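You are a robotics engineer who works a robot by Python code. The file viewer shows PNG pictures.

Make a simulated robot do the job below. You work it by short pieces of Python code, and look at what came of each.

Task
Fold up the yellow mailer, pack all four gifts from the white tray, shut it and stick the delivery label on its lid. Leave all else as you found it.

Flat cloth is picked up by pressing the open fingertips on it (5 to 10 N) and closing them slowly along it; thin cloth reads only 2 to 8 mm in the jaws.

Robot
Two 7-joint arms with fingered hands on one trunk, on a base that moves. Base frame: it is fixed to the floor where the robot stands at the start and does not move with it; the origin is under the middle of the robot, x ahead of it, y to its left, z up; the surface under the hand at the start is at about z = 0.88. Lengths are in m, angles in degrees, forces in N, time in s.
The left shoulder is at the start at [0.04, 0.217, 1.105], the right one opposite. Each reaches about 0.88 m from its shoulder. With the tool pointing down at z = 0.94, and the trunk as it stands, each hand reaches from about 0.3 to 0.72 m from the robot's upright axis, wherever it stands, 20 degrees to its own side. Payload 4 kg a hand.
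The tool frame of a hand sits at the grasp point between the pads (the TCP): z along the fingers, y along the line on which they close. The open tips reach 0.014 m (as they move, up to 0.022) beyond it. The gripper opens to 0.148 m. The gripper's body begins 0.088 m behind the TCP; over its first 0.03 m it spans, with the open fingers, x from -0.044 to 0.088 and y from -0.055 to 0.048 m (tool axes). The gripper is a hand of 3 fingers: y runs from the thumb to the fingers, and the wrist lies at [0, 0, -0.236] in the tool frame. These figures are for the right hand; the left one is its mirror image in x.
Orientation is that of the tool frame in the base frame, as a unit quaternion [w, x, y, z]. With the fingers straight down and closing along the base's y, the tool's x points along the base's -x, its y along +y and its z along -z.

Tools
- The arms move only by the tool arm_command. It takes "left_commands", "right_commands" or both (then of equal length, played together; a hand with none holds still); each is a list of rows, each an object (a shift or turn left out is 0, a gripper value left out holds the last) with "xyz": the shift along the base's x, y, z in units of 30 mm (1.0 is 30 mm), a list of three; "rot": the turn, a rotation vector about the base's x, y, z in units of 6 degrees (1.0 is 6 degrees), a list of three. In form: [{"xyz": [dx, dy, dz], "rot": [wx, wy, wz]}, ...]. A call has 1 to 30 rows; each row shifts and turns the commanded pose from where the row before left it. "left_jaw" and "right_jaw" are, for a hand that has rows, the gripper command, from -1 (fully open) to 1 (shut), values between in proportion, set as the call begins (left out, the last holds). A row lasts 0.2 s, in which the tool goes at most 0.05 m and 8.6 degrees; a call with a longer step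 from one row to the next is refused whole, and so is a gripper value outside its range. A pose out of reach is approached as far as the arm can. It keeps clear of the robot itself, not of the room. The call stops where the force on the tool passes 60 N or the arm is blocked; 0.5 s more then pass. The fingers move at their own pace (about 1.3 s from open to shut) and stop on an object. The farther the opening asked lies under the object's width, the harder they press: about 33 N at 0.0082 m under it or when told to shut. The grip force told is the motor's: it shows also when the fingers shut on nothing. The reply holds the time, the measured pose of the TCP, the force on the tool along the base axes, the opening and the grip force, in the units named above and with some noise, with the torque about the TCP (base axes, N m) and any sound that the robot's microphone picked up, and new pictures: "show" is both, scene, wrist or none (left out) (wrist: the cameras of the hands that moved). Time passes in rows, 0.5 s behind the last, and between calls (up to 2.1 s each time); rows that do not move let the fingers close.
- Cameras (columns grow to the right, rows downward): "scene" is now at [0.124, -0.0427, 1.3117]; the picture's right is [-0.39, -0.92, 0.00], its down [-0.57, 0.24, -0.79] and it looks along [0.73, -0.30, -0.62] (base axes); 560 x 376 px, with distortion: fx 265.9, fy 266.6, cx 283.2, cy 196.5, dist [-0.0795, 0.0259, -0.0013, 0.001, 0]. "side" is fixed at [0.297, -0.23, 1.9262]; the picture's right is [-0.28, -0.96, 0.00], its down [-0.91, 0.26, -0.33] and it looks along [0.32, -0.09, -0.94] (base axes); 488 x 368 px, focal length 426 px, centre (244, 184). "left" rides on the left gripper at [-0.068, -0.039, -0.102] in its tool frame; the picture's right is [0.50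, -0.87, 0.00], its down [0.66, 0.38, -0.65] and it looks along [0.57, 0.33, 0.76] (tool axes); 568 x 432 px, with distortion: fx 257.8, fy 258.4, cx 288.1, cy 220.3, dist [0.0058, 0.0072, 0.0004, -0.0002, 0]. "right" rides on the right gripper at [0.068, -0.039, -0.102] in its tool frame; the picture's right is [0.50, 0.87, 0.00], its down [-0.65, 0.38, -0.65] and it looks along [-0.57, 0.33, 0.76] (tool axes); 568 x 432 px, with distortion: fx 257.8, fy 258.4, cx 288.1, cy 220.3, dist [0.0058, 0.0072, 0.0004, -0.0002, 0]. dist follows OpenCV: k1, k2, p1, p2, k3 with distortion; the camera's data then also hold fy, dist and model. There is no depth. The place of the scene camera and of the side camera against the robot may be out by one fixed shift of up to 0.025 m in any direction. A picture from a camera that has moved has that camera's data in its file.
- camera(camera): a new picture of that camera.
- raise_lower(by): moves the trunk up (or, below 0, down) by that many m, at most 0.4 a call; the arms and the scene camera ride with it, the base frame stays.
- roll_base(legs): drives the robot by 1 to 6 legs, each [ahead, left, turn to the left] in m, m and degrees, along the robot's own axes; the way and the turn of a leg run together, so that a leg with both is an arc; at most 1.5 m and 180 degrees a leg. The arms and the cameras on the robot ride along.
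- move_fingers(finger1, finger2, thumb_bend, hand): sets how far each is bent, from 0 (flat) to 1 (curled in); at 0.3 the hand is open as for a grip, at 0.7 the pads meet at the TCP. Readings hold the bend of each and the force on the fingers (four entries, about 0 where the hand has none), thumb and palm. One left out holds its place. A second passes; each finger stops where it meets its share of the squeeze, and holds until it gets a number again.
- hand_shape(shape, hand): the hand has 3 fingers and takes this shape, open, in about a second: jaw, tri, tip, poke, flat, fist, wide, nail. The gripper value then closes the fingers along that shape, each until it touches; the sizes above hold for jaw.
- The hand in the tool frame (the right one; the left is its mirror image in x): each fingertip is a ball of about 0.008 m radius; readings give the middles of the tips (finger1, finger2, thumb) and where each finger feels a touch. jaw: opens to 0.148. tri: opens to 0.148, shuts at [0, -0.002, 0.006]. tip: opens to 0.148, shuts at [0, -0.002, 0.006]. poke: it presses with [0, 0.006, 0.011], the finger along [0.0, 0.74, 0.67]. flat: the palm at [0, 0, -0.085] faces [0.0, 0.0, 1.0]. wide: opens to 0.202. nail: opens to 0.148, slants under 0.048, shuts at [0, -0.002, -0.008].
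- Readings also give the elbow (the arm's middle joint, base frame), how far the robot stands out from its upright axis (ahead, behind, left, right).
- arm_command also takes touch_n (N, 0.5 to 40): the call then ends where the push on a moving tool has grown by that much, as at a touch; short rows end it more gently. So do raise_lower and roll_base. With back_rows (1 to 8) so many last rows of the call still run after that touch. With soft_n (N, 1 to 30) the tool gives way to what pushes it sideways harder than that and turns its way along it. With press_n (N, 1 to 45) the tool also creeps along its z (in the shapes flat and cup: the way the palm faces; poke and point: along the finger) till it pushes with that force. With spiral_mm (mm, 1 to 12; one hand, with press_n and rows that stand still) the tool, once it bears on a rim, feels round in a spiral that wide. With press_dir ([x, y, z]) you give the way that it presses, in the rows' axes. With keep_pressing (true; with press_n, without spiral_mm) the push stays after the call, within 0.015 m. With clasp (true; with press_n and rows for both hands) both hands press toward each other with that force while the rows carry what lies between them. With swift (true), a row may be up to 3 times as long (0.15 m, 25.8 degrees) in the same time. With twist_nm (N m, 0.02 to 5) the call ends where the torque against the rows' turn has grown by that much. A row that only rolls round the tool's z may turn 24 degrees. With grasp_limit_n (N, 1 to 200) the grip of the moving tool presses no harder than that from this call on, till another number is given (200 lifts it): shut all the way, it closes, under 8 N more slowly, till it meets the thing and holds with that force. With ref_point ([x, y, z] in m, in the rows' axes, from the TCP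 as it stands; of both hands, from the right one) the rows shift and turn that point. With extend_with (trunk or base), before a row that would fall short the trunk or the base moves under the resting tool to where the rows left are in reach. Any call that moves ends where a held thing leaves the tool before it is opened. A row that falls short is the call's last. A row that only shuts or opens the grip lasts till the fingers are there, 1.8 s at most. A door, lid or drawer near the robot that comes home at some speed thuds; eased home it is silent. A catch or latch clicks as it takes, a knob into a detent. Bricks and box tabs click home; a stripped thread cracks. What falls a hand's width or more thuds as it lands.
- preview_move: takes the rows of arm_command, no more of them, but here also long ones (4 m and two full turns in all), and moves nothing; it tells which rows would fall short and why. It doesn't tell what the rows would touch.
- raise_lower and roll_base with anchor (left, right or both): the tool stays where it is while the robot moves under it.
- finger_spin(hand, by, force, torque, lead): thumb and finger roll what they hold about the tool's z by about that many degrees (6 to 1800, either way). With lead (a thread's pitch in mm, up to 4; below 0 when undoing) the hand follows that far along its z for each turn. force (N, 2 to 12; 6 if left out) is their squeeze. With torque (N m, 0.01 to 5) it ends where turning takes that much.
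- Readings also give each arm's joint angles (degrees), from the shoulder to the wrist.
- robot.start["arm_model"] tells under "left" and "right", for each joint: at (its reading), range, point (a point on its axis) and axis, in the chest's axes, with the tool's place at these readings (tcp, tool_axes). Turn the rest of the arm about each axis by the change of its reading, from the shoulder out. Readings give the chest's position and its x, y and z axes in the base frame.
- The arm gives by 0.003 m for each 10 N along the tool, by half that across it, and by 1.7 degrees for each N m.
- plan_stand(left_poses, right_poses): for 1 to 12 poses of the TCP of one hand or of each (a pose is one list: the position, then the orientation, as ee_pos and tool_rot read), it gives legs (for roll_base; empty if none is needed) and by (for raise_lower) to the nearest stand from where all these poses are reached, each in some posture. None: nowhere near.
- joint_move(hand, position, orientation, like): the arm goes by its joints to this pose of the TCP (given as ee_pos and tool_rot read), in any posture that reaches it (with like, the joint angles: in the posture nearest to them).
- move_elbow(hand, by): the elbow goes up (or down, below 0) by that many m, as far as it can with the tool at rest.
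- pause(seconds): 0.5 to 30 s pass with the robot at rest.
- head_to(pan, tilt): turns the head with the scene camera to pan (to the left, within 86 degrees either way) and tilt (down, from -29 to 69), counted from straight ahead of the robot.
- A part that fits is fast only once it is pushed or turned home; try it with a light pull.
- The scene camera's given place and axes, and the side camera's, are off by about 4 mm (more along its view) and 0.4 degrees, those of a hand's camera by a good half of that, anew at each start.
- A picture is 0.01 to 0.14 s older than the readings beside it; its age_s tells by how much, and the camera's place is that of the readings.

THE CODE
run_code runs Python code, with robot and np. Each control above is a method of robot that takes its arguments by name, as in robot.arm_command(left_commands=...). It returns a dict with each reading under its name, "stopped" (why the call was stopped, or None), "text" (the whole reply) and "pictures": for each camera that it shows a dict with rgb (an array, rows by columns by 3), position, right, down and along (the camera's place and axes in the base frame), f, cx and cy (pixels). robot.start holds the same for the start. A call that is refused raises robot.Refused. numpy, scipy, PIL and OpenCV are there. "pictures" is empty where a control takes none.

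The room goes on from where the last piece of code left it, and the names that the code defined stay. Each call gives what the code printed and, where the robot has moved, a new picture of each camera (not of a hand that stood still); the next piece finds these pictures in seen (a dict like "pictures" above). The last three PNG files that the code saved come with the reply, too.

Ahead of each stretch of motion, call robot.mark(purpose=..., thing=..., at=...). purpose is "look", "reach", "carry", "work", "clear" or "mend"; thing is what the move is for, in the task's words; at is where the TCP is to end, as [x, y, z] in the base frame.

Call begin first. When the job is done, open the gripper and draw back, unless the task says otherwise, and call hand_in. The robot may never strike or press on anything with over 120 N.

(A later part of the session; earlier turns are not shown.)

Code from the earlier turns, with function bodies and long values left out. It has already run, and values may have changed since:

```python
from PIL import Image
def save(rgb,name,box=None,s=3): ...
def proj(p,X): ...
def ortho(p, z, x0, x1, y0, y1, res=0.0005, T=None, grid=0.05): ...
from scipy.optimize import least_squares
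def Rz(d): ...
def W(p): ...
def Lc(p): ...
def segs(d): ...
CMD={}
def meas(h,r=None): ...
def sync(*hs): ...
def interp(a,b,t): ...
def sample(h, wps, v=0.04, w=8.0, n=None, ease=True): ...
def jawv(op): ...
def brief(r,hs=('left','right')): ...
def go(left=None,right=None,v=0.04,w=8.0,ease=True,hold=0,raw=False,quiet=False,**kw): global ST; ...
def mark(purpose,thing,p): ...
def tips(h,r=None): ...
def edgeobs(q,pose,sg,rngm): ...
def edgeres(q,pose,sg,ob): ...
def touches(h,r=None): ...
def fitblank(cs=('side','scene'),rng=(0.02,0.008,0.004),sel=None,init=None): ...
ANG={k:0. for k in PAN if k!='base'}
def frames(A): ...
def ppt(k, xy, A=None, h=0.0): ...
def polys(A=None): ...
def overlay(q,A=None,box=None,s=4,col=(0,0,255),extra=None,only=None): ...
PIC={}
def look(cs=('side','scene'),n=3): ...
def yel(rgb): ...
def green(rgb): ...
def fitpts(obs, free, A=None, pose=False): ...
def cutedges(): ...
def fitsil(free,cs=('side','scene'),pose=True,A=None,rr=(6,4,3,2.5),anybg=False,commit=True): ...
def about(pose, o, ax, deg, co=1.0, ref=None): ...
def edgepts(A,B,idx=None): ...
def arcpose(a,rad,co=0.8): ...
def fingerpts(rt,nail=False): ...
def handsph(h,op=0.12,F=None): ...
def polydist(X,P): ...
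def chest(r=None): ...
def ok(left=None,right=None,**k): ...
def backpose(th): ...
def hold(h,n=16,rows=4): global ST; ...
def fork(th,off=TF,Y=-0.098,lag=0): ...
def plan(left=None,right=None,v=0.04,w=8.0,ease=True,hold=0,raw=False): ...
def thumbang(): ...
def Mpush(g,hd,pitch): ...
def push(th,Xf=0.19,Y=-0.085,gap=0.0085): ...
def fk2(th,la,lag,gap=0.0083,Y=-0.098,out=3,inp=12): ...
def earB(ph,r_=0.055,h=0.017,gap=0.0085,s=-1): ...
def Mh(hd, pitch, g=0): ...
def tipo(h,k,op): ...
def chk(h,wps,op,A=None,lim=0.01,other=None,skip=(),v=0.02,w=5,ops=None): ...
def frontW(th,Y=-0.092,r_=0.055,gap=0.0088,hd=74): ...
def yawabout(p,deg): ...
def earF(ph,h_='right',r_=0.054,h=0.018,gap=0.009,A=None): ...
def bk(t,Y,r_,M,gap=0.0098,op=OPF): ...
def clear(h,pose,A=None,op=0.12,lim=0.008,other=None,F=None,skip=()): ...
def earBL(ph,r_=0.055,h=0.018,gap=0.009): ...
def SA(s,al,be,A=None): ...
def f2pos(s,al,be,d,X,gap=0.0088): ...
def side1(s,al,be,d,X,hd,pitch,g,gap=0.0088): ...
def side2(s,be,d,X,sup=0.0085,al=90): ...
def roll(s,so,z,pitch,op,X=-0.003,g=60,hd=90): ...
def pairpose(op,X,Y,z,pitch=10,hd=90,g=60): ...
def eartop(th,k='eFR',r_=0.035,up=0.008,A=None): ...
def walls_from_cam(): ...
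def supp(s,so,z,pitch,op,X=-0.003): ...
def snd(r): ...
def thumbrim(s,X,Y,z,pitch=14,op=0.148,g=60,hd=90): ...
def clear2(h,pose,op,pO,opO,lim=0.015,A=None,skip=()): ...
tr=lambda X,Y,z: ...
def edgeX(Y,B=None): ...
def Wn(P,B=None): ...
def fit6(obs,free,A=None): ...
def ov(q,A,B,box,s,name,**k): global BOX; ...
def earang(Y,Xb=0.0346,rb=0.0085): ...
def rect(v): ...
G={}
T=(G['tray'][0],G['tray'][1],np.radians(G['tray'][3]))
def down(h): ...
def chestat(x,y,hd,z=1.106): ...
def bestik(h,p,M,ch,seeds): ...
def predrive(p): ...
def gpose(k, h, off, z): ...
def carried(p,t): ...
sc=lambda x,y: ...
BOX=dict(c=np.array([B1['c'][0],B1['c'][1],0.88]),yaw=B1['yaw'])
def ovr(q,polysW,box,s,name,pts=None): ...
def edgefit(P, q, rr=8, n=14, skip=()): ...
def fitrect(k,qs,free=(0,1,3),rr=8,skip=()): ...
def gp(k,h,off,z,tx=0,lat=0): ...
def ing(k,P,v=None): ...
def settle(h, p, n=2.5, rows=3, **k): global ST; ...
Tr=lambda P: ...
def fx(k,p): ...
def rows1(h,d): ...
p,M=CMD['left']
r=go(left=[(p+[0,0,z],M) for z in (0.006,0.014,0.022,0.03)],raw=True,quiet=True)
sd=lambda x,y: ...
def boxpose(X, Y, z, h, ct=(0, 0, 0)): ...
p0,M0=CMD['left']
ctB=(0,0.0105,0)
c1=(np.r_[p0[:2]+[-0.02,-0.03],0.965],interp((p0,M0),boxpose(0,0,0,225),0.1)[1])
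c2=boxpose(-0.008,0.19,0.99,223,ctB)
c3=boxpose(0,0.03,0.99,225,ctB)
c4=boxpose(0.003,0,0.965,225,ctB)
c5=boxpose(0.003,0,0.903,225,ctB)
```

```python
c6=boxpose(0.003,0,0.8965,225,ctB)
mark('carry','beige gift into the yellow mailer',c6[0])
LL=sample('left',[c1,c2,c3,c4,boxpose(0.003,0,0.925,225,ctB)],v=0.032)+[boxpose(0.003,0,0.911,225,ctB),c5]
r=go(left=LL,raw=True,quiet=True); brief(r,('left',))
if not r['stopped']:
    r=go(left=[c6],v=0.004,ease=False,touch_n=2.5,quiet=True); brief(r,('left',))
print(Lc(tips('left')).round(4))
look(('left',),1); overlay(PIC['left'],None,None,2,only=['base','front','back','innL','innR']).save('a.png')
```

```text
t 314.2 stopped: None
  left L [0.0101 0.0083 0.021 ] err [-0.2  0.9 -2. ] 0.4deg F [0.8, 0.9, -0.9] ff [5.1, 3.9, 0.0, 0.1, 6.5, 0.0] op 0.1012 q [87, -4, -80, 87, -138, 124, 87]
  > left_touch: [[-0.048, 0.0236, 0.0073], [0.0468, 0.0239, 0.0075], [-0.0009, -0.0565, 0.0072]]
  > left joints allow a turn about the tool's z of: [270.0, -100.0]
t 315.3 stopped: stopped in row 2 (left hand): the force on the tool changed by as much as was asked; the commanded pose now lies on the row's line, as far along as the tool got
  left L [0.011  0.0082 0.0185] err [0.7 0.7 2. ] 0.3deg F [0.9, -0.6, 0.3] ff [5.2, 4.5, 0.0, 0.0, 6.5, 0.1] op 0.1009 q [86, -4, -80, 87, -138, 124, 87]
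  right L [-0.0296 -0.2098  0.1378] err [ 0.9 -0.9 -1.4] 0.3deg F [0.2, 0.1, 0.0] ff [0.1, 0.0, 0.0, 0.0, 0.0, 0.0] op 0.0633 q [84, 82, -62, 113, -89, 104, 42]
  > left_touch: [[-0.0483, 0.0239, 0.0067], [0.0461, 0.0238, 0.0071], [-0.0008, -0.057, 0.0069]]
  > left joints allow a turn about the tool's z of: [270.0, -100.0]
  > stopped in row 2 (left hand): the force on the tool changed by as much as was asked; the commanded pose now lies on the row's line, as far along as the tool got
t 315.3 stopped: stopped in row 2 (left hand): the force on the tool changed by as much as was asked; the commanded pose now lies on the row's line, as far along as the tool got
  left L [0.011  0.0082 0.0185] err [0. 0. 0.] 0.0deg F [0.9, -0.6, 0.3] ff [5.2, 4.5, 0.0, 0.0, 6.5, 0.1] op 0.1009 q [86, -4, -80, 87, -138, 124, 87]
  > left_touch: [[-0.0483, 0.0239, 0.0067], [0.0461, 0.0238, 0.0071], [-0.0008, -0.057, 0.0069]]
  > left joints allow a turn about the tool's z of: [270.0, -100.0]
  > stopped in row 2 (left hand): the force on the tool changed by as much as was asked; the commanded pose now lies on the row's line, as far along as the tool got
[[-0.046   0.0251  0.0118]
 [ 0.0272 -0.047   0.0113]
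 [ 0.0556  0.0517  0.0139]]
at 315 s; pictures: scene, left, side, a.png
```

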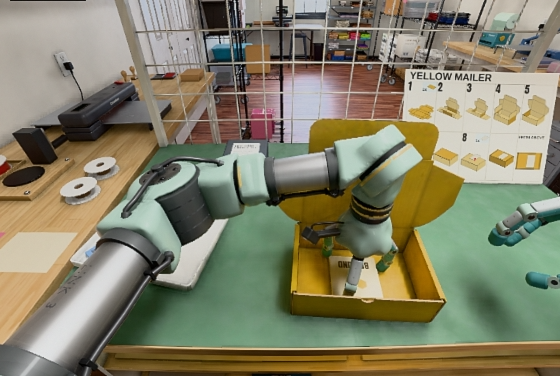

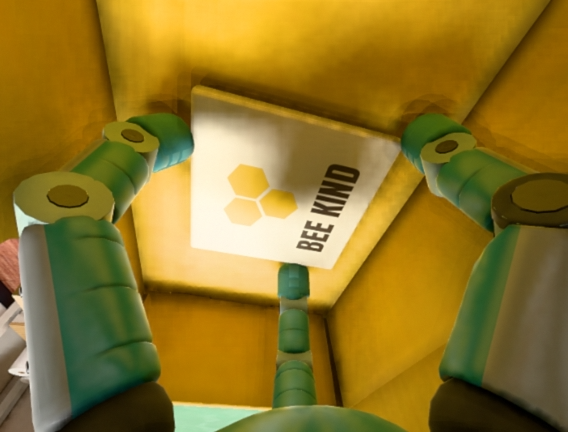

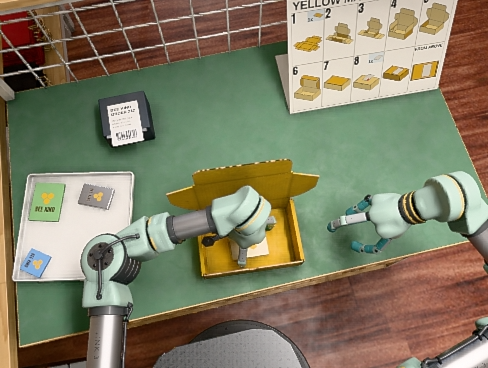

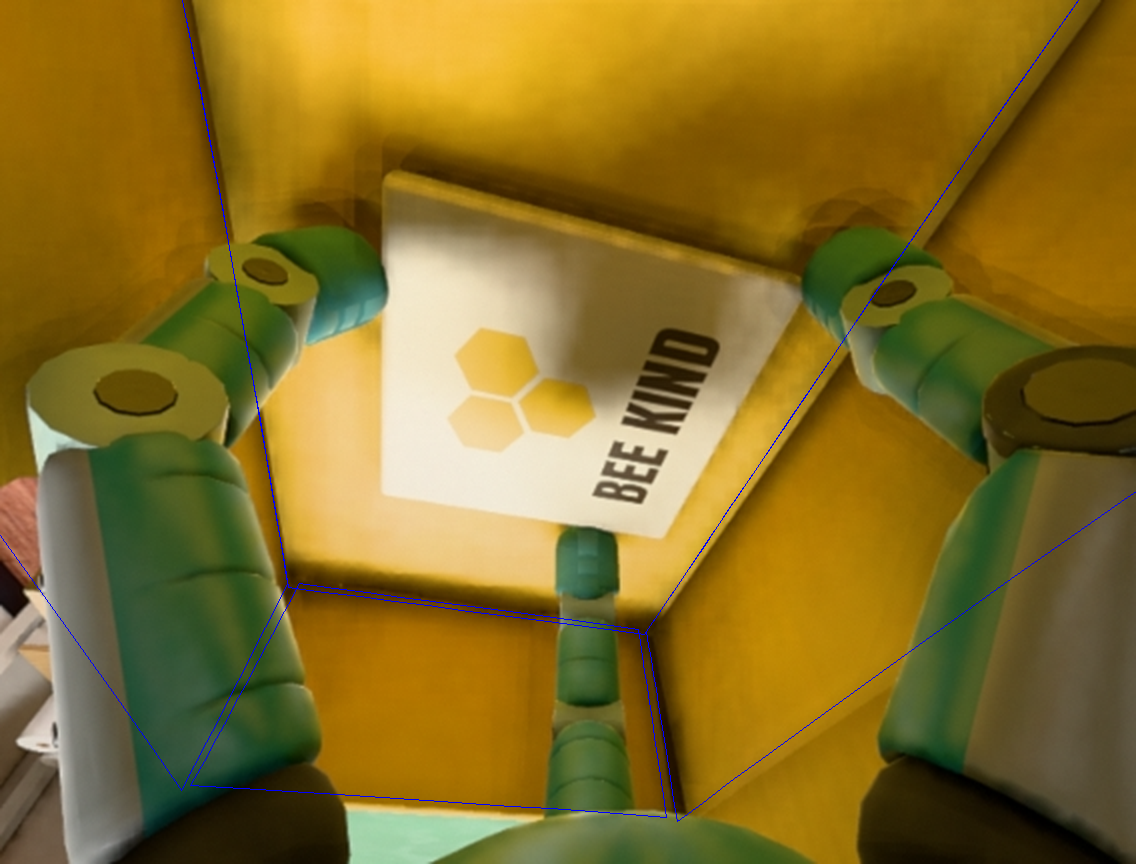

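```python
BOX['c']=BOX['c']+Rz(BOX['yaw'])@[0.002,0,0]
def cornerpose(k,sx,sy,th,r0,gap,z,v=None):
    # thumb gap metres off the gift's corner (sx,sy), outward direction th degrees from the gift's x axis toward that corner
    v=G[k] if v is None else v; d=np.array([sx*np.cos(np.radians(th)),sy*np.sin(np.radians(th)),0]); V=np.array([sx*v[4]/2,sy*v[5]/2,0])
    c=np.array([v[0],v[1],0])+Rz(v[3])@(V+(gap-r0)*d); c[2]=z
    return c,down(v[3]+np.degrees(np.arctan2(-d[1],-d[0])))
p0,M0=CMD['left']; gh=cornerpose('green',1,1,39,0.069,0.0105,0.945)
print(Tr([gh[0]+gh[1]@tipo('left',k,0.122) for k in ('f1','f2','th')]))
u1=(p0+[0,0,0.004],M0); u2=(p0+[0,0,0.075],M0); u3=(W((-0.005,0.06,0.108)),M0); u4=(W((-0.005,0.20,0.11)),interp((p0,M0),gh,0.3)[1]); u5=(gh[0]+[-0.03,-0.04,0.025],gh[1])
chk('left',[u1,u2,u3,u4,u5,gh],0.122,ANG,lim=0.012,skip=('base',))
c=CMD['left']; CMD['left']=u1; LL=[(p0+[0,0,0.001],M0),u1]+sample('left',[u2,u3,u4,u5,gh],v=0.04); CMD['left']=c
ok(left=LL,raw=True); mark('reach','green gift in the white tray',gh[0]-[0,0,0.046])
r=go(left=LL,raw=True,left_jaw=jawv(0.122),hold=1,quiet=True); brief(r,('left',))
look(('left','side','scene'),4)
v=fitrect('green',[PIC['left']],rr=7)
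ovr(PIC['left'],[rect(v),rect(G['tray'])],None,2,'a.png',tips('left')); save(PIC['scene']['rgb'],'b.png',(260,190,480,335),4.5)
```

```text
[[0.001 0.109 0.939]
 [0.071 0.012 0.939]
 [0.12  0.121 0.939]]
left 31 steps; near: {'f1m-front': (10, 0), 'f1d-front': (8, 0), 'f1T-front': (8, 0), 'thm-back': (11, 0), 'thd-back': (9, 0), 'thT-back': (9, 0), 'thd-lid': (11, 1), 'thT-lid': (11, 2)}
preview 19 rows: every row is in reach
left fingertips at the last pose, as now bent (base frame): [[0.703, 0.212, 0.938], [0.74, 0.117, 0.938], [0.805, 0.196, 0.938]]
t 320.4 stopped: None
  left L [0.1777 0.4884 0.0639] err [ 0.4  0.6 -1.1] 0.2deg F [-0.2, 0.2, 0.5] ff [0.0, 0.0, 0.0, 0.0, 0.0, 0.0] op 0.1214 q [100, 32, -96, 47, -122, 116, 0]
  > left joints allow a turn about the tool's z of: [170.0, -180.0]
green [  0.745    0.1751   0.8912 -18.3865   0.0973   0.0751] d [ 0.1  2.   0.  -0.5  0.   0. ] [[14, 14, 14, 14]] med 1.01
at 320 s; pictures: scene, left, side, a.png, b.png
```

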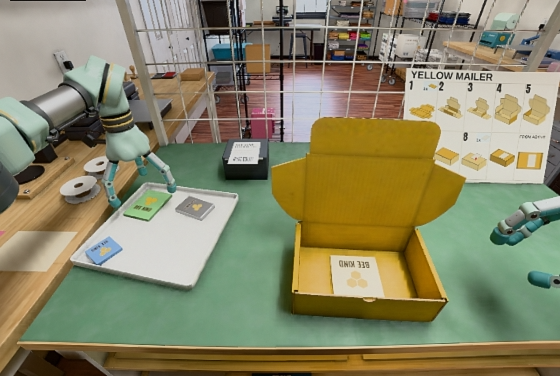

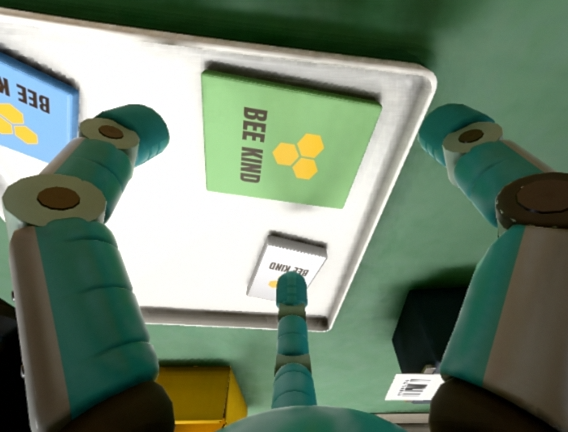

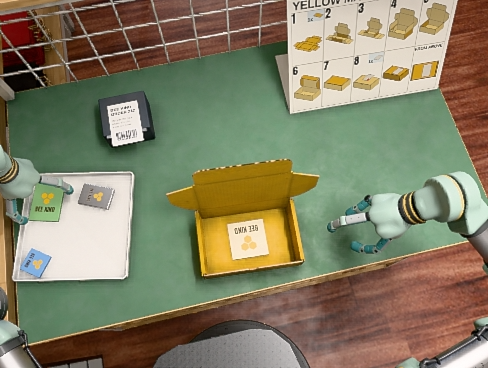

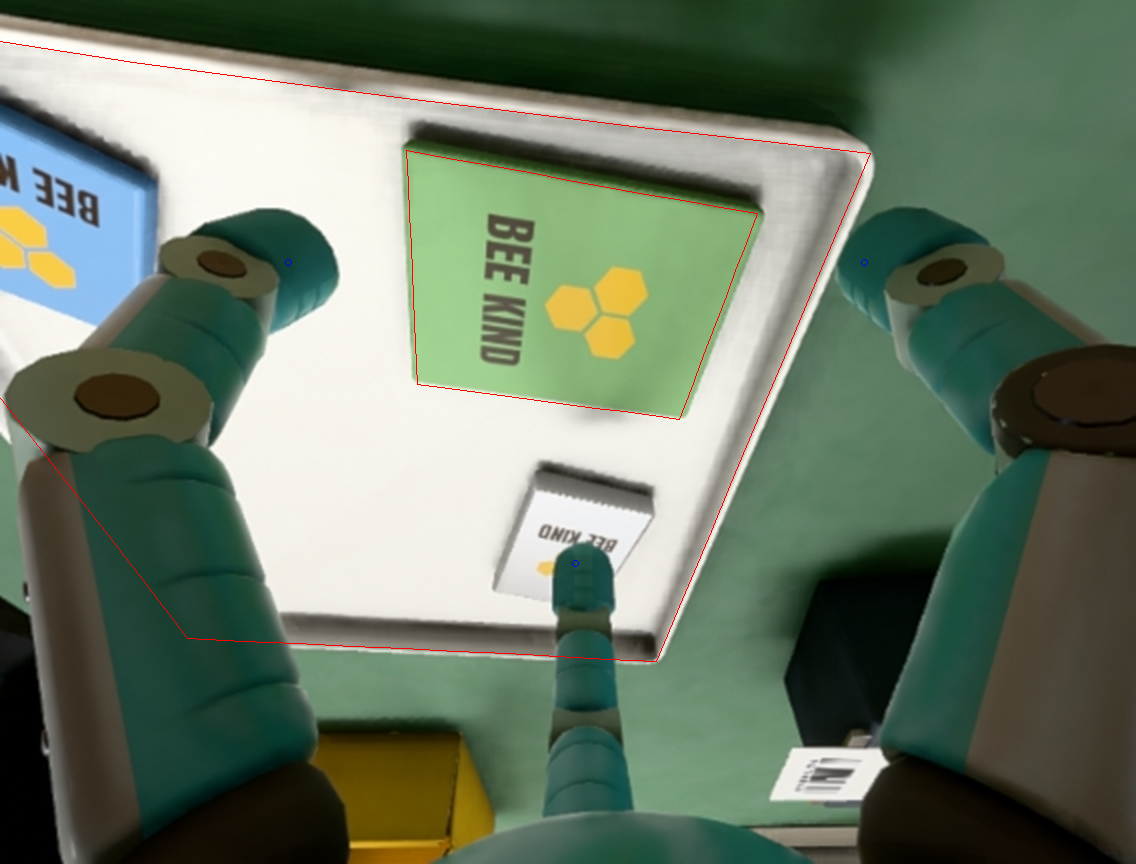

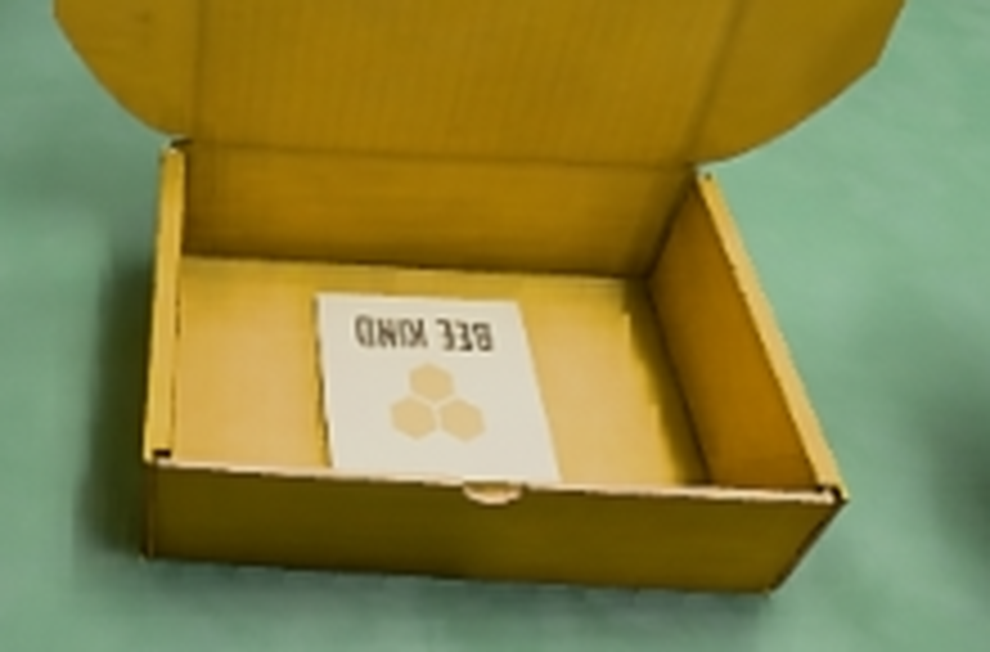

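```python
v=fitrect('green',[PIC['left']],rr=5,free=(0,1,3,4,5)); print(Tr(rect(v)))
ims=[ortho(PIC['left'],z,0.07,0.15,0.07,0.15,0.00015,T,grid=0.01) for z in (0.897,0.8912,0.8835)]
im=Image.new('RGB',(sum(i.width for i in ims),ims[0].height)); x=0
for i in ims: im.paste(i,(x,0)); x+=i.width
im.save('a.png')
```

```text
green [  0.7453   0.1753   0.8912 -18.5016   0.1013   0.0742] d [ 0.4  2.2  0.  -0.6  4.  -0.9] [[14, 14, 14, 14]] med 0.12
[[0.114 0.116 0.891]
 [0.109 0.042 0.891]
 [0.008 0.049 0.891]
 [0.013 0.123 0.891]]
at 320 s; pictures: a.png
```

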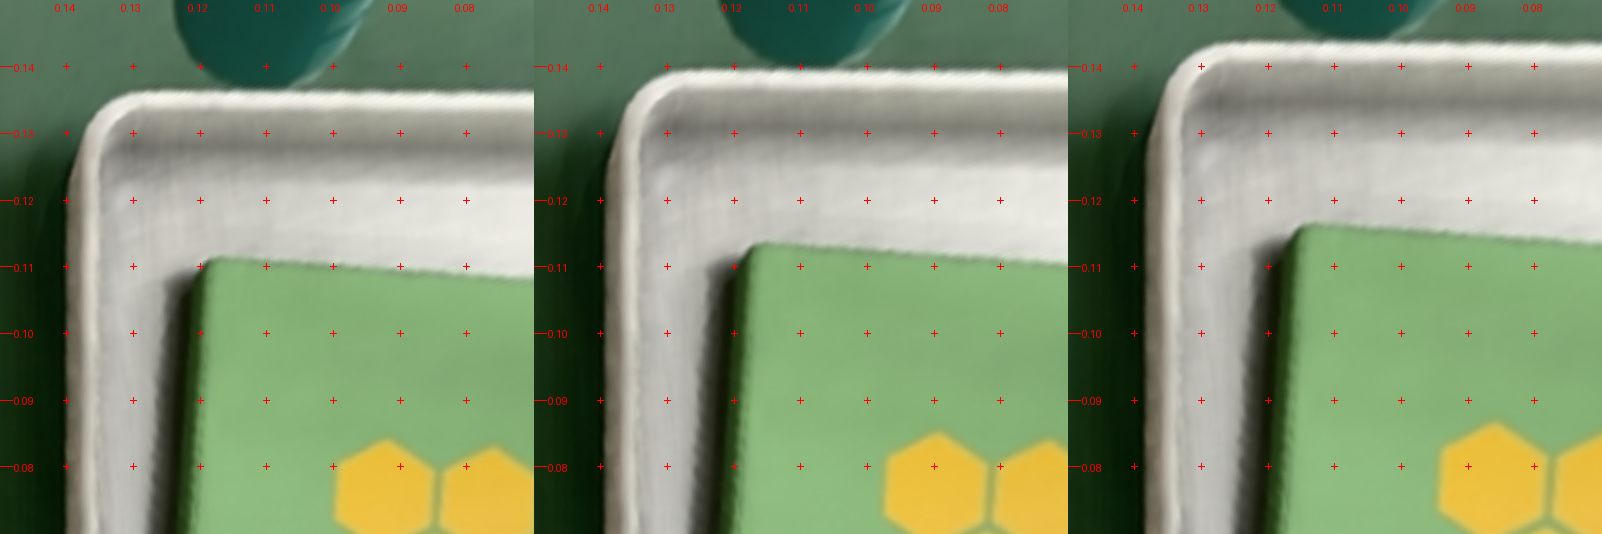

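```python
G['green']=v.copy(); G['green'][:2]+=Rz(v[3])[:2,1]*0.001; G['green'][5]=0.0762
gq=cornerpose('green',1,1,38.3,0.0712,0.0104,0.913)
print(Tr([gq[0]+gq[1]@tipo('left',k,0.1264) for k in ('f1','f2','th')]))
mark('reach','green gift in the white tray',gq[0]-[0,0,0.014])
r=go(left=[gq],v=0.016,ease=False,left_jaw=jawv(0.127),quiet=True)
pm,Mm=meas('left'); print(Tr(tips('left')),(pm-gq[0]).round(4))
d=gq[0]-pm; d[:2]=np.where(np.abs(d[:2])>0.0008,d[:2]*0.7,0); d[2]=-0.008
r=robot.arm_command(left_commands=rows1('left',d)+[{}]*3,press_n=3,press_dir=[0,0,-1]); ST=r; brief(r,('left',)); print(meas('left')[0],Tr(tips('left')))
look(('left',),1); ovr(PIC['left'],[rect(G['green'])],None,2,'a.png',tips('left'))
```

```text
[[-0.001  0.114  0.907]
 [ 0.07   0.013  0.907]
 [ 0.122  0.124  0.907]]
[[0.001 0.114 0.906]
 [0.07  0.013 0.904]
 [0.123 0.126 0.905]] [ 0.0006  0.0009 -0.0016]
t 322.6 stopped: None
  left L [0.1755 0.4902 0.0188] err [ -2.   -0.2 -14.2] 0.4deg F [-0.3, -0.5, -0.5] ff [0.0, 0.1, 0.1, 0.1, 0.4, 0.1] op 0.1266 q [95, 34, -94, 49, -122, 111, 2]
  > left_mean force: [-0.44, 0.31, -0.07]
  > left_touch: [-, -, [0.0061, -0.0795, 0.0048]]
  > right_mean force: [0.06, 0.14, 0.21]
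  > left joints allow a turn about the tool's z of: [170.0, -180.0]
[0.7466 0.1755 0.8988] [[-0.002  0.113  0.894]
 [ 0.068  0.011  0.891]
 [ 0.122  0.124  0.893]]
at 323 s; pictures: scene, left, side, a.png
```

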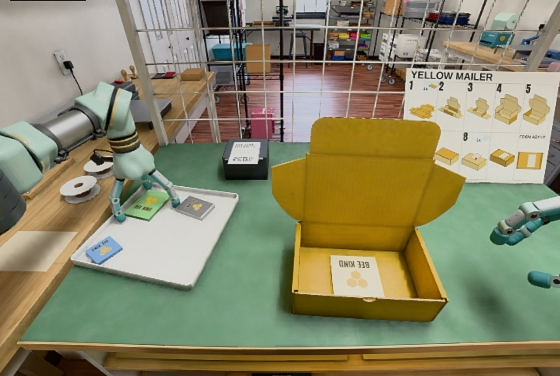

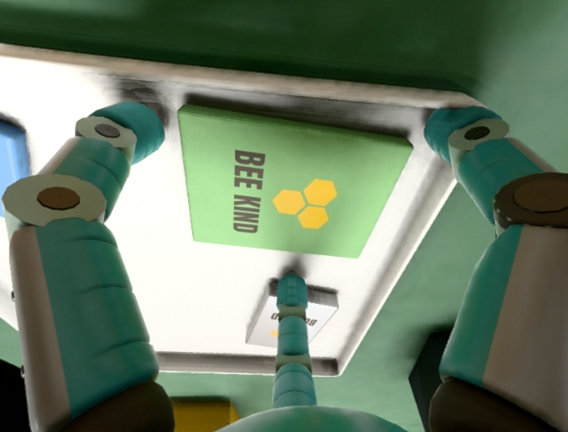

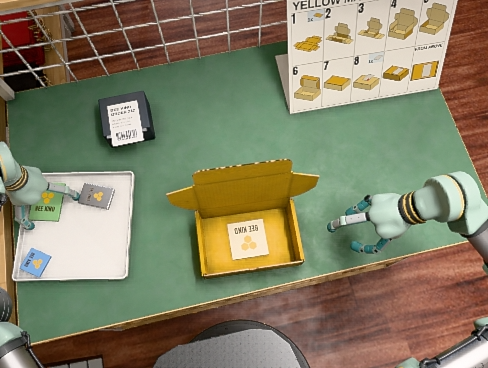

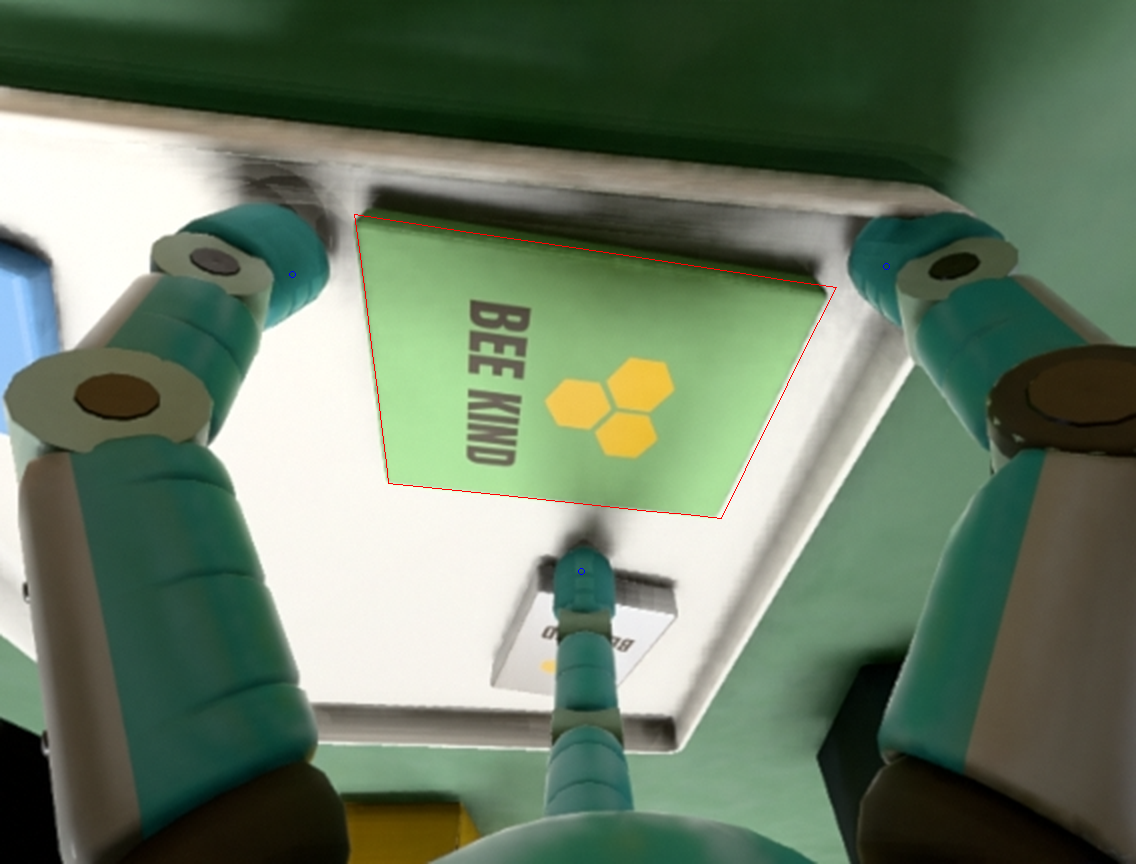

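```python
r=robot.arm_command(left_commands=[{}]*8,press_n=3,press_dir=[0,0,-1],left_jaw=1,grasp_limit_n=6); ST=r; sync('left'); brief(r,('left',))
print(meas('left')[0],tips('left')[:,2],r.get('left_touch'),r['left_bend'],r['left_fingertips'])
look(('left',),1); ovr(PIC['left'],[rect(G['green'])],None,2,'a.png',tips('left'))
```

```text
t 325.6 stopped: None
  left L [0.1753 0.4899 0.0186] err [0. 0. 0.] 0.0deg F [-1.7, -0.2, 3.1] ff [5.2, 7.8, 0.0, 0.1, 4.6, 0.0] op 0.0826 q [95, 34, -94, 48, -122, 111, 2]
  > left_mean force: [-0.81, -0.32, 3.43]
  > left_touch: [[-0.0352, 0.0192, 0.0086], [0.0418, 0.0218, 0.008], [0.0038, -0.0466, 0.0058]]
  > right_mean force: [-0.16, -0.03, -0.13]
  > left joints allow a turn about the tool's z of: [170.0, -180.0]
[0.7464 0.1752 0.8986] [0.8937 0.8944 0.8923] [[-0.0352, 0.0192, 0.0086], [0.0418, 0.0218, 0.008], [0.0038, -0.0466, 0.0058]] [0.5, 0.47, 0.47] [[-0.0385, 0.0218, 0.0052], [0.0443, 0.0266, 0.0042], [-0.0003, -0.0507, 0.006]]
at 326 s; pictures: scene, left, side, a.png
```

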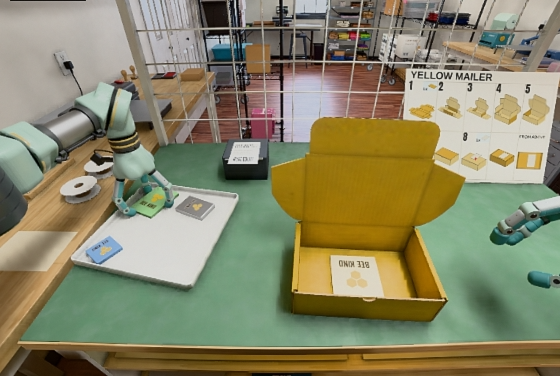

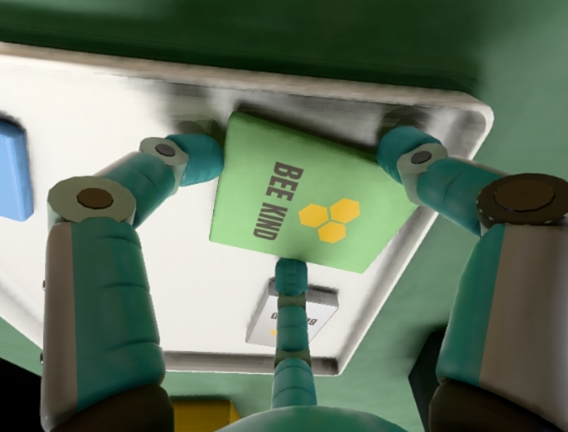

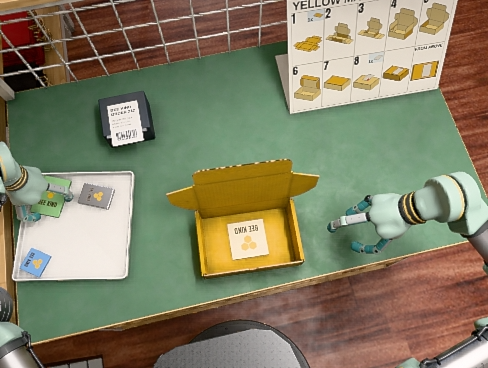

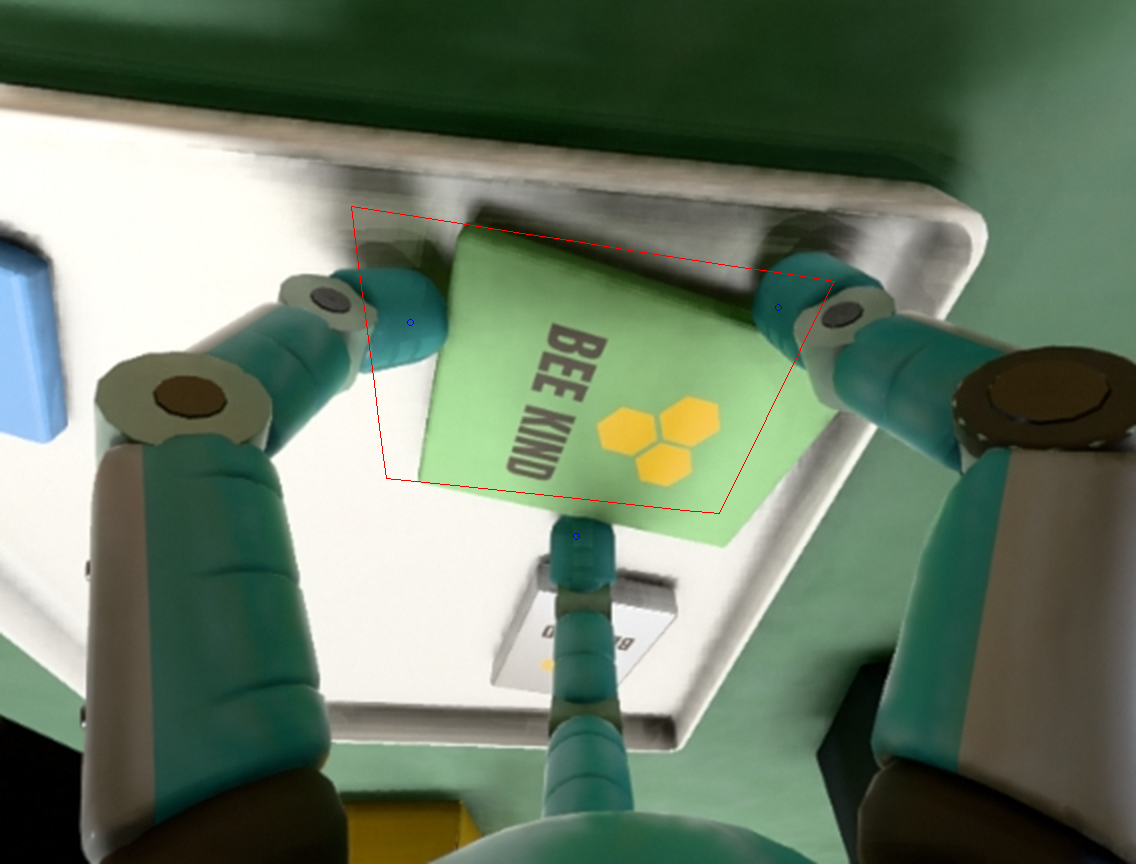

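```python
look(('left',),4); q=PIC['left']
px=lambda x,y:np.array([x/2-0.5,y/2-0.5])
cs={3:px(463,228),2:px(419,480),1:px(724,548)}
def f(x):
    w=G['green'].copy(); w[[0,1,3]]=x; P=rect(w); return np.concatenate([proj(q,P[i:i+1])[0]-uv for i,uv in cs.items()])
s=least_squares(f,G['green'][[0,1,3]]); vg=G['green'].copy(); vg[[0,1,3]]=s.x; print(vg,s.fun.round(1),Tr(rect(vg)))
print(ing('green',tips('left'),vg),ing('green',[meas('left')[0]],vg))
ovr(q,[rect(vg)],None,2,'a.png',tips('left'))
```

```text
[  0.7569   0.1635   0.8912 -28.1324   0.1013   0.0762] [ 0.1 -0.3 -0.6  0.4  0.5  0.5] [[0.133 0.1   0.891]
 [0.115 0.025 0.891]
 [0.017 0.049 0.891]
 [0.034 0.123 0.891]]
[[-0.0581  0.0148  0.8937]
 [ 0.0005 -0.044   0.8944]
 [ 0.0188  0.0434  0.8923]] [[-0.0148  0.0054  0.8986]]
at 326 s; pictures: a.png
```

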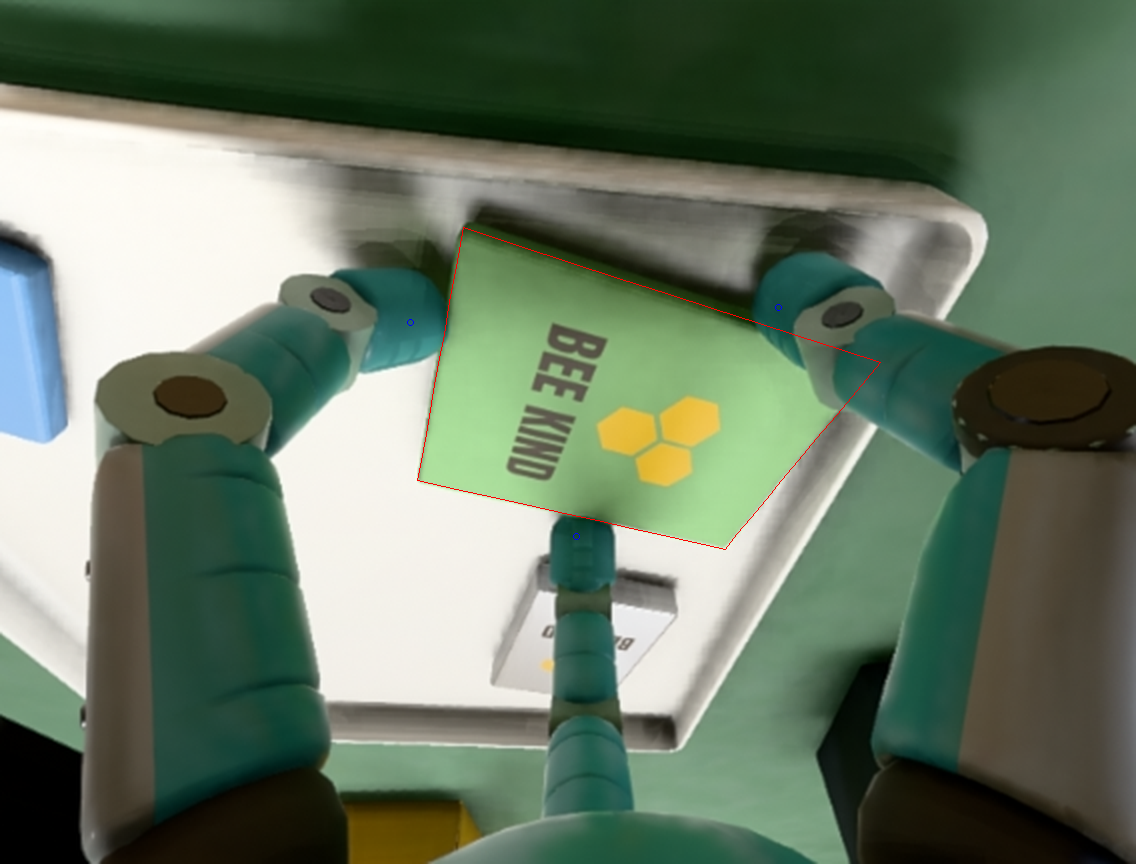

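```python
p,M=CMD['left']; dv=Rz(G['tray'][3])@np.array([-0.04,-0.012,0])
mark('carry','green gift',p+dv+[0,0,0.005])
r=go(left=[(p+dv*t+[0,0,z],M) for t,z in ((0.15,0.002),(0.45,0.004),(0.8,0.005),(1,0.005))],raw=True,quiet=True); brief(r,('left',))
print(meas('left')[0],tips('left')[:,2],r.get('left_touch'),r['left_bend'],r['left_fingertips'])
w=vg.copy(); w[:2]+=dv[:2]; w[2]+=0.005
look(('left',),2); ovr(PIC['left'],[rect(w)],None,2,'a.png',tips('left'))
```

```text
t 326.9 stopped: None
  left L [0.1353 0.4831 0.0226] err [ 1.1  0.1 -1. ] 0.3deg F [0.2, -1.6, -0.4] ff [2.7, 6.4, 0.0, 0.0, 5.3, 0.0] op 0.0815 q [95, 42, -94, 68, -123, 112, 12]
  > left_touch: [[-0.0306, 0.0175, 0.0065], [0.0402, 0.021, 0.0053], [0.0041, -0.0476, 0.0059]]
  > left joints allow a turn about the tool's z of: [190.0, -180.0]
[0.7058 0.1739 0.9026] [0.8974 0.898  0.8966] [[-0.0306, 0.0175, 0.0065], [0.0402, 0.021, 0.0053], [0.0041, -0.0476, 0.0059]] [0.52, 0.47, 0.47] [[-0.0362, 0.0218, 0.0054], [0.0437, 0.0252, 0.0044], [-0.0003, -0.0507, 0.006]]
at 327 s; pictures: scene, left, side, a.png
```

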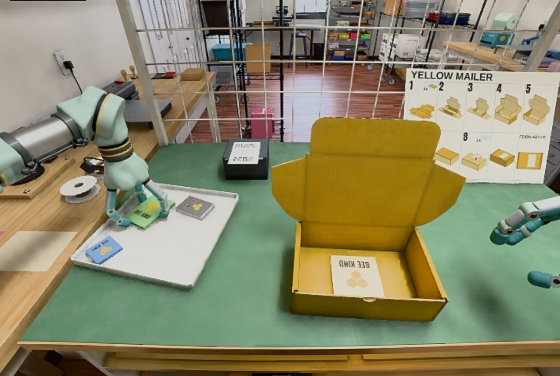

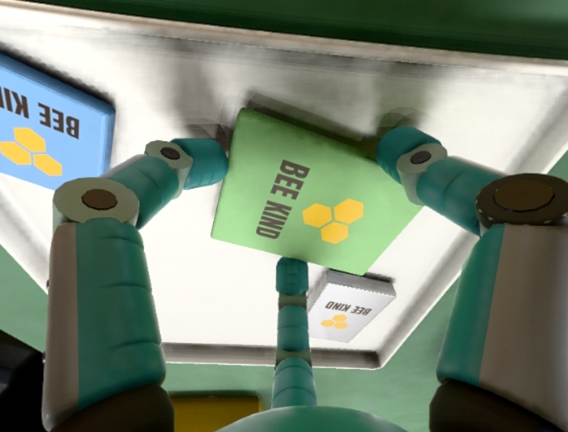

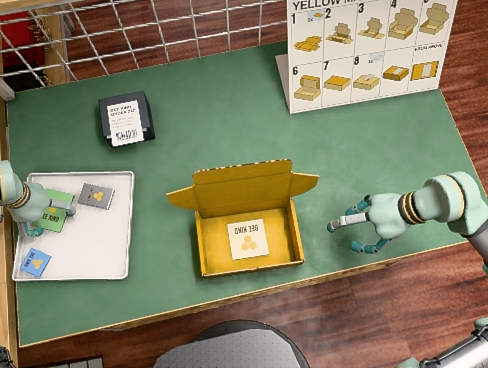

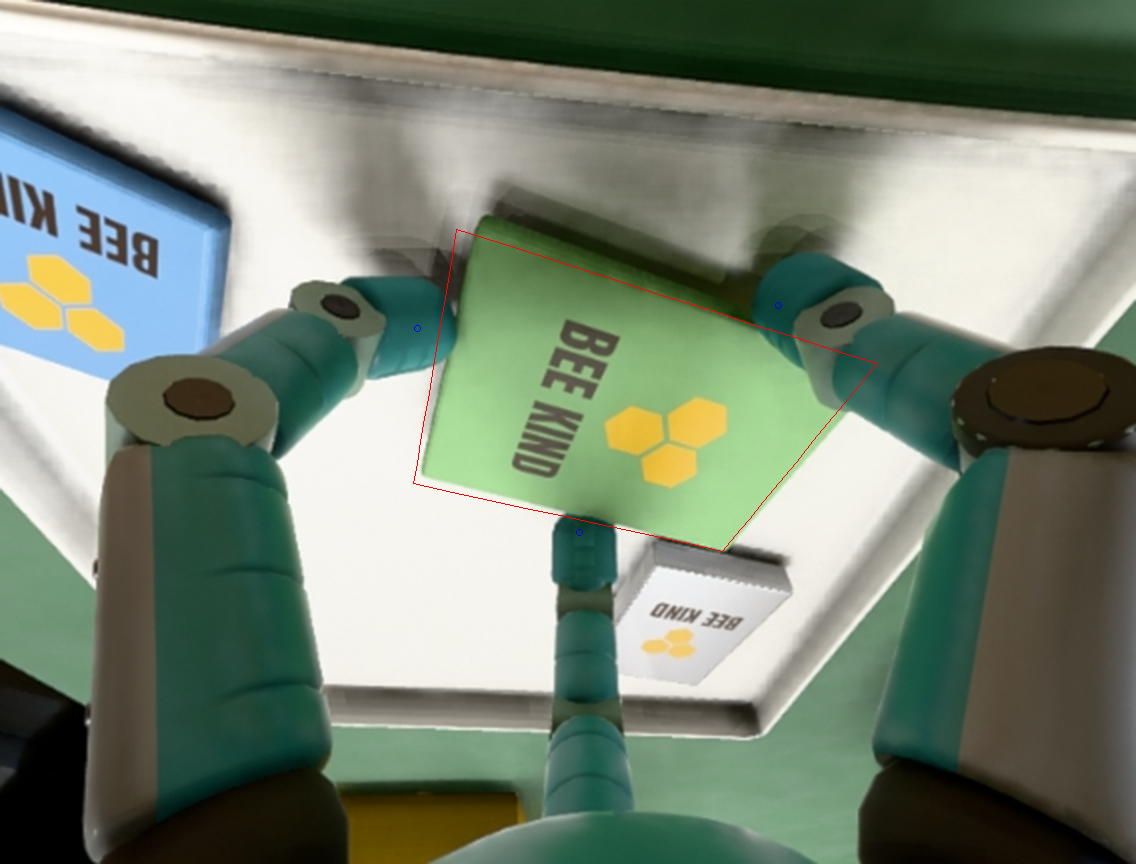

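```python
Tw=lambda x,y,z=0:np.array([G['tray'][0],G['tray'][1],z])+Rz(G['tray'][3])@np.array([x,y,0.])
p,M=CMD['left']; cg=np.r_[vg[:2]+dv[:2],0]+Rz(vg[3])[:,0]*0.004; yaw0=vg[3]-2
ct=Tw(0.016,0.064); dyaw=G['tray'][3]-yaw0
def mv(t,z): Rr=Rz(dyaw*t); q_=cg+(ct-cg)*t+Rr@(np.r_[p[:2],0]-cg); q_[2]=z; return q_,Rr@M
LL=[mv(0.25,p[2]),mv(0.65,p[2]-0.001),mv(1,p[2]-0.0035)]; print(Tr([LL[-1][0]+LL[-1][1]@np.array(t) for t in ST['left_fingertips']]))
mark('mend','green gift in the white tray',LL[-1][0])
r=go(left=LL,raw=True,quiet=True); brief(r,('left',))
G['green'][[0,1,3]]=[ct[0],ct[1],G['tray'][3]]
look(('left',),3); ovr(PIC['left'],[rect(G['green'])],None,2,'a.png',tips('left'))
```

```text
[[-0.045  0.075  0.895]
 [ 0.014  0.021  0.896]
 [ 0.029  0.108  0.894]]
t 327.9 stopped: None
  left L [0.1107 0.4846 0.0197] err [ 1.5  0.5 -0.4] 0.5deg F [0.3, 0.3, 0.4] ff [2.5, 6.5, 0.0, 0.1, 5.0, 0.0] op 0.0816 q [94, 46, -91, 76, -125, 113, 31]
  > left_touch: [[-0.0318, 0.0173, 0.0058], [0.0405, 0.0213, 0.0055], [0.0042, -0.0473, 0.0054]]
  > left joints allow a turn about the tool's z of: [210.0, -160.0]
at 328 s; pictures: scene, left, side, a.png
```

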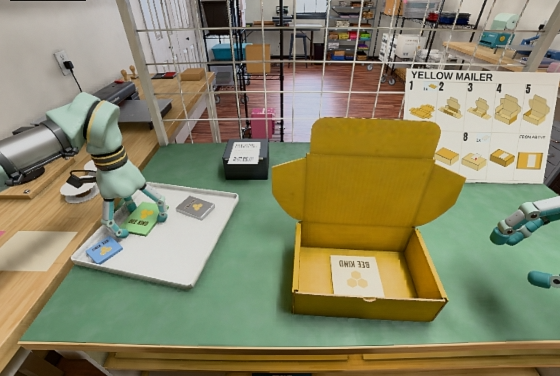

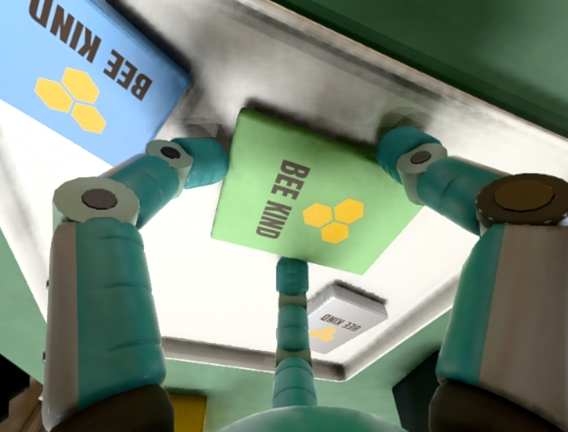

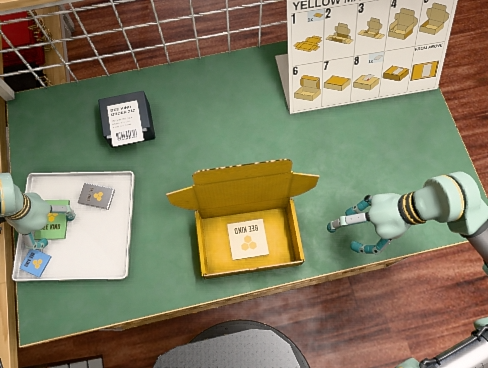

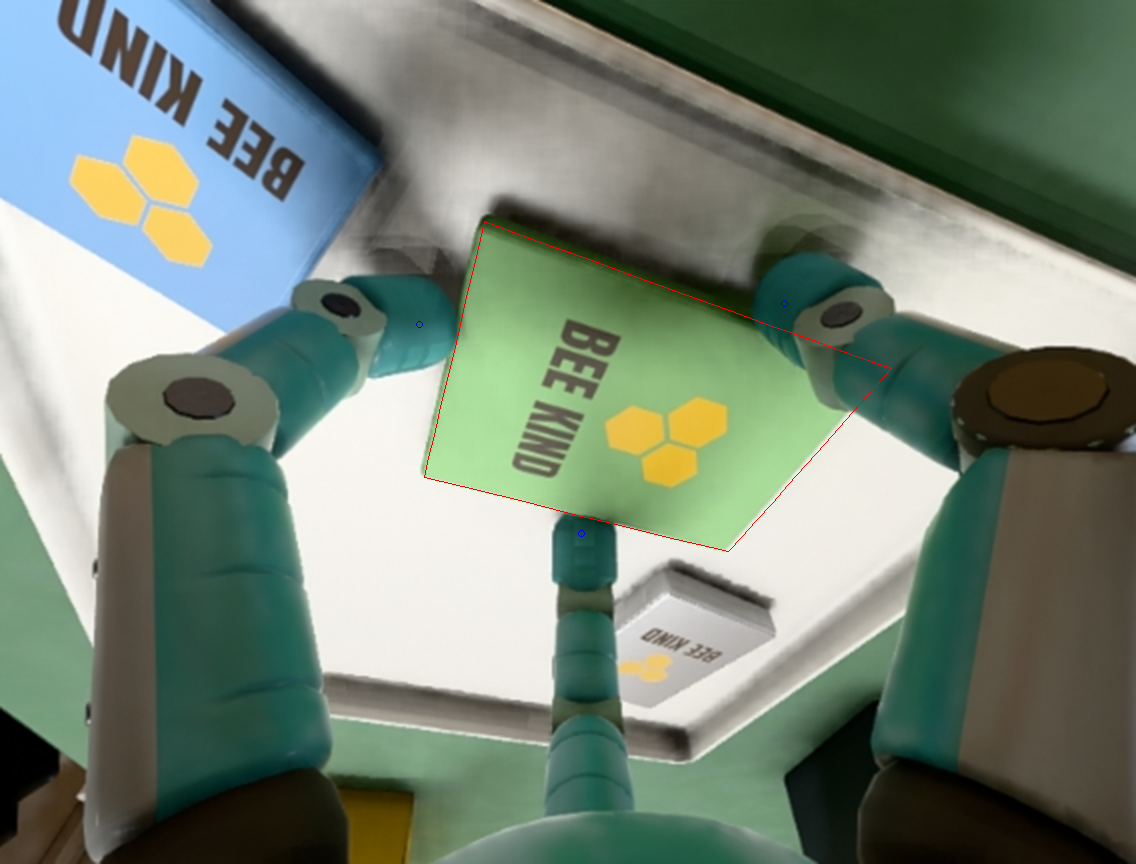

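```python
p,M=CMD['left']; pm,Mm=meas('left'); ctG=(np.r_[G['green'][:2],pm[2]]-pm)@Mm; yawG=np.degrees(np.arctan2(Mm[1,1],Mm[0,1]))%360-G['green'][3]; print(ctG,yawG)
mark('carry','green gift',p+[0,0,0.03])
r=go(left=[(p+[0,0,z],M) for z in (0.007,0.017,0.03)],raw=True,quiet=True); brief(r,('left',)); print(r['left_bend'])
w=G['green'].copy(); w[2]+=0.0315
look(('left',),2); ovr(PIC['left'],[rect(w)],None,2,'a.png',tips('left'))
hb=yawG; p0,M0=CMD['left']
c1=(np.r_[p0[:2]+[-0.03,-0.04],0.965],M0); c2=boxpose(-0.008,0.19,0.99,hb,ctG); c3=boxpose(0,0.03,0.99,hb,ctG); c4=boxpose(0.001,0.003,0.965,hb,ctG); c5=boxpose(0.001,0.003,0.909,hb,ctG)
chk('left',[c1,c2,c3,c4,c5],[0.068,0.086,0.086],ANG,lim=0.015,skip=('base',)); ok(left=[c1,c2,c3,c4,c5])
```

```text
[ 0.0171 -0.0071 -0.0001] 229.89146327933048
t 329.1 stopped: None
  left L [0.1117 0.4853 0.0488] err [ 2.6  1.1 -1.3] 0.6deg F [-0.6, 0.8, -0.7] ff [2.1, 5.8, 0.0, 0.0, 5.2, 0.0] op 0.0816 q [98, 46, -92, 75, -125, 117, 28]
  > left_touch: [[-0.0322, 0.0171, 0.0066], [0.04, 0.0208, 0.0051], [0.004, -0.0471, 0.0057]]
  > left joints allow a turn about the tool's z of: [200.0, -160.0]
[0.52, 0.47, 0.47]
left 30 steps; near: {'f1d-front': (2, 29), 'f1T-front': (7, 29), 'f1m-front': (-3, 29), 'f1p-front': (5, 29)}
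preview 16 rows: every row is in reach
left fingertips at the last pose, as now bent (base frame): [[0.453, -0.264, 0.902], [0.504, -0.325, 0.902], [0.531, -0.242, 0.902]]
at 329 s; pictures: scene, left, side, a.png
```

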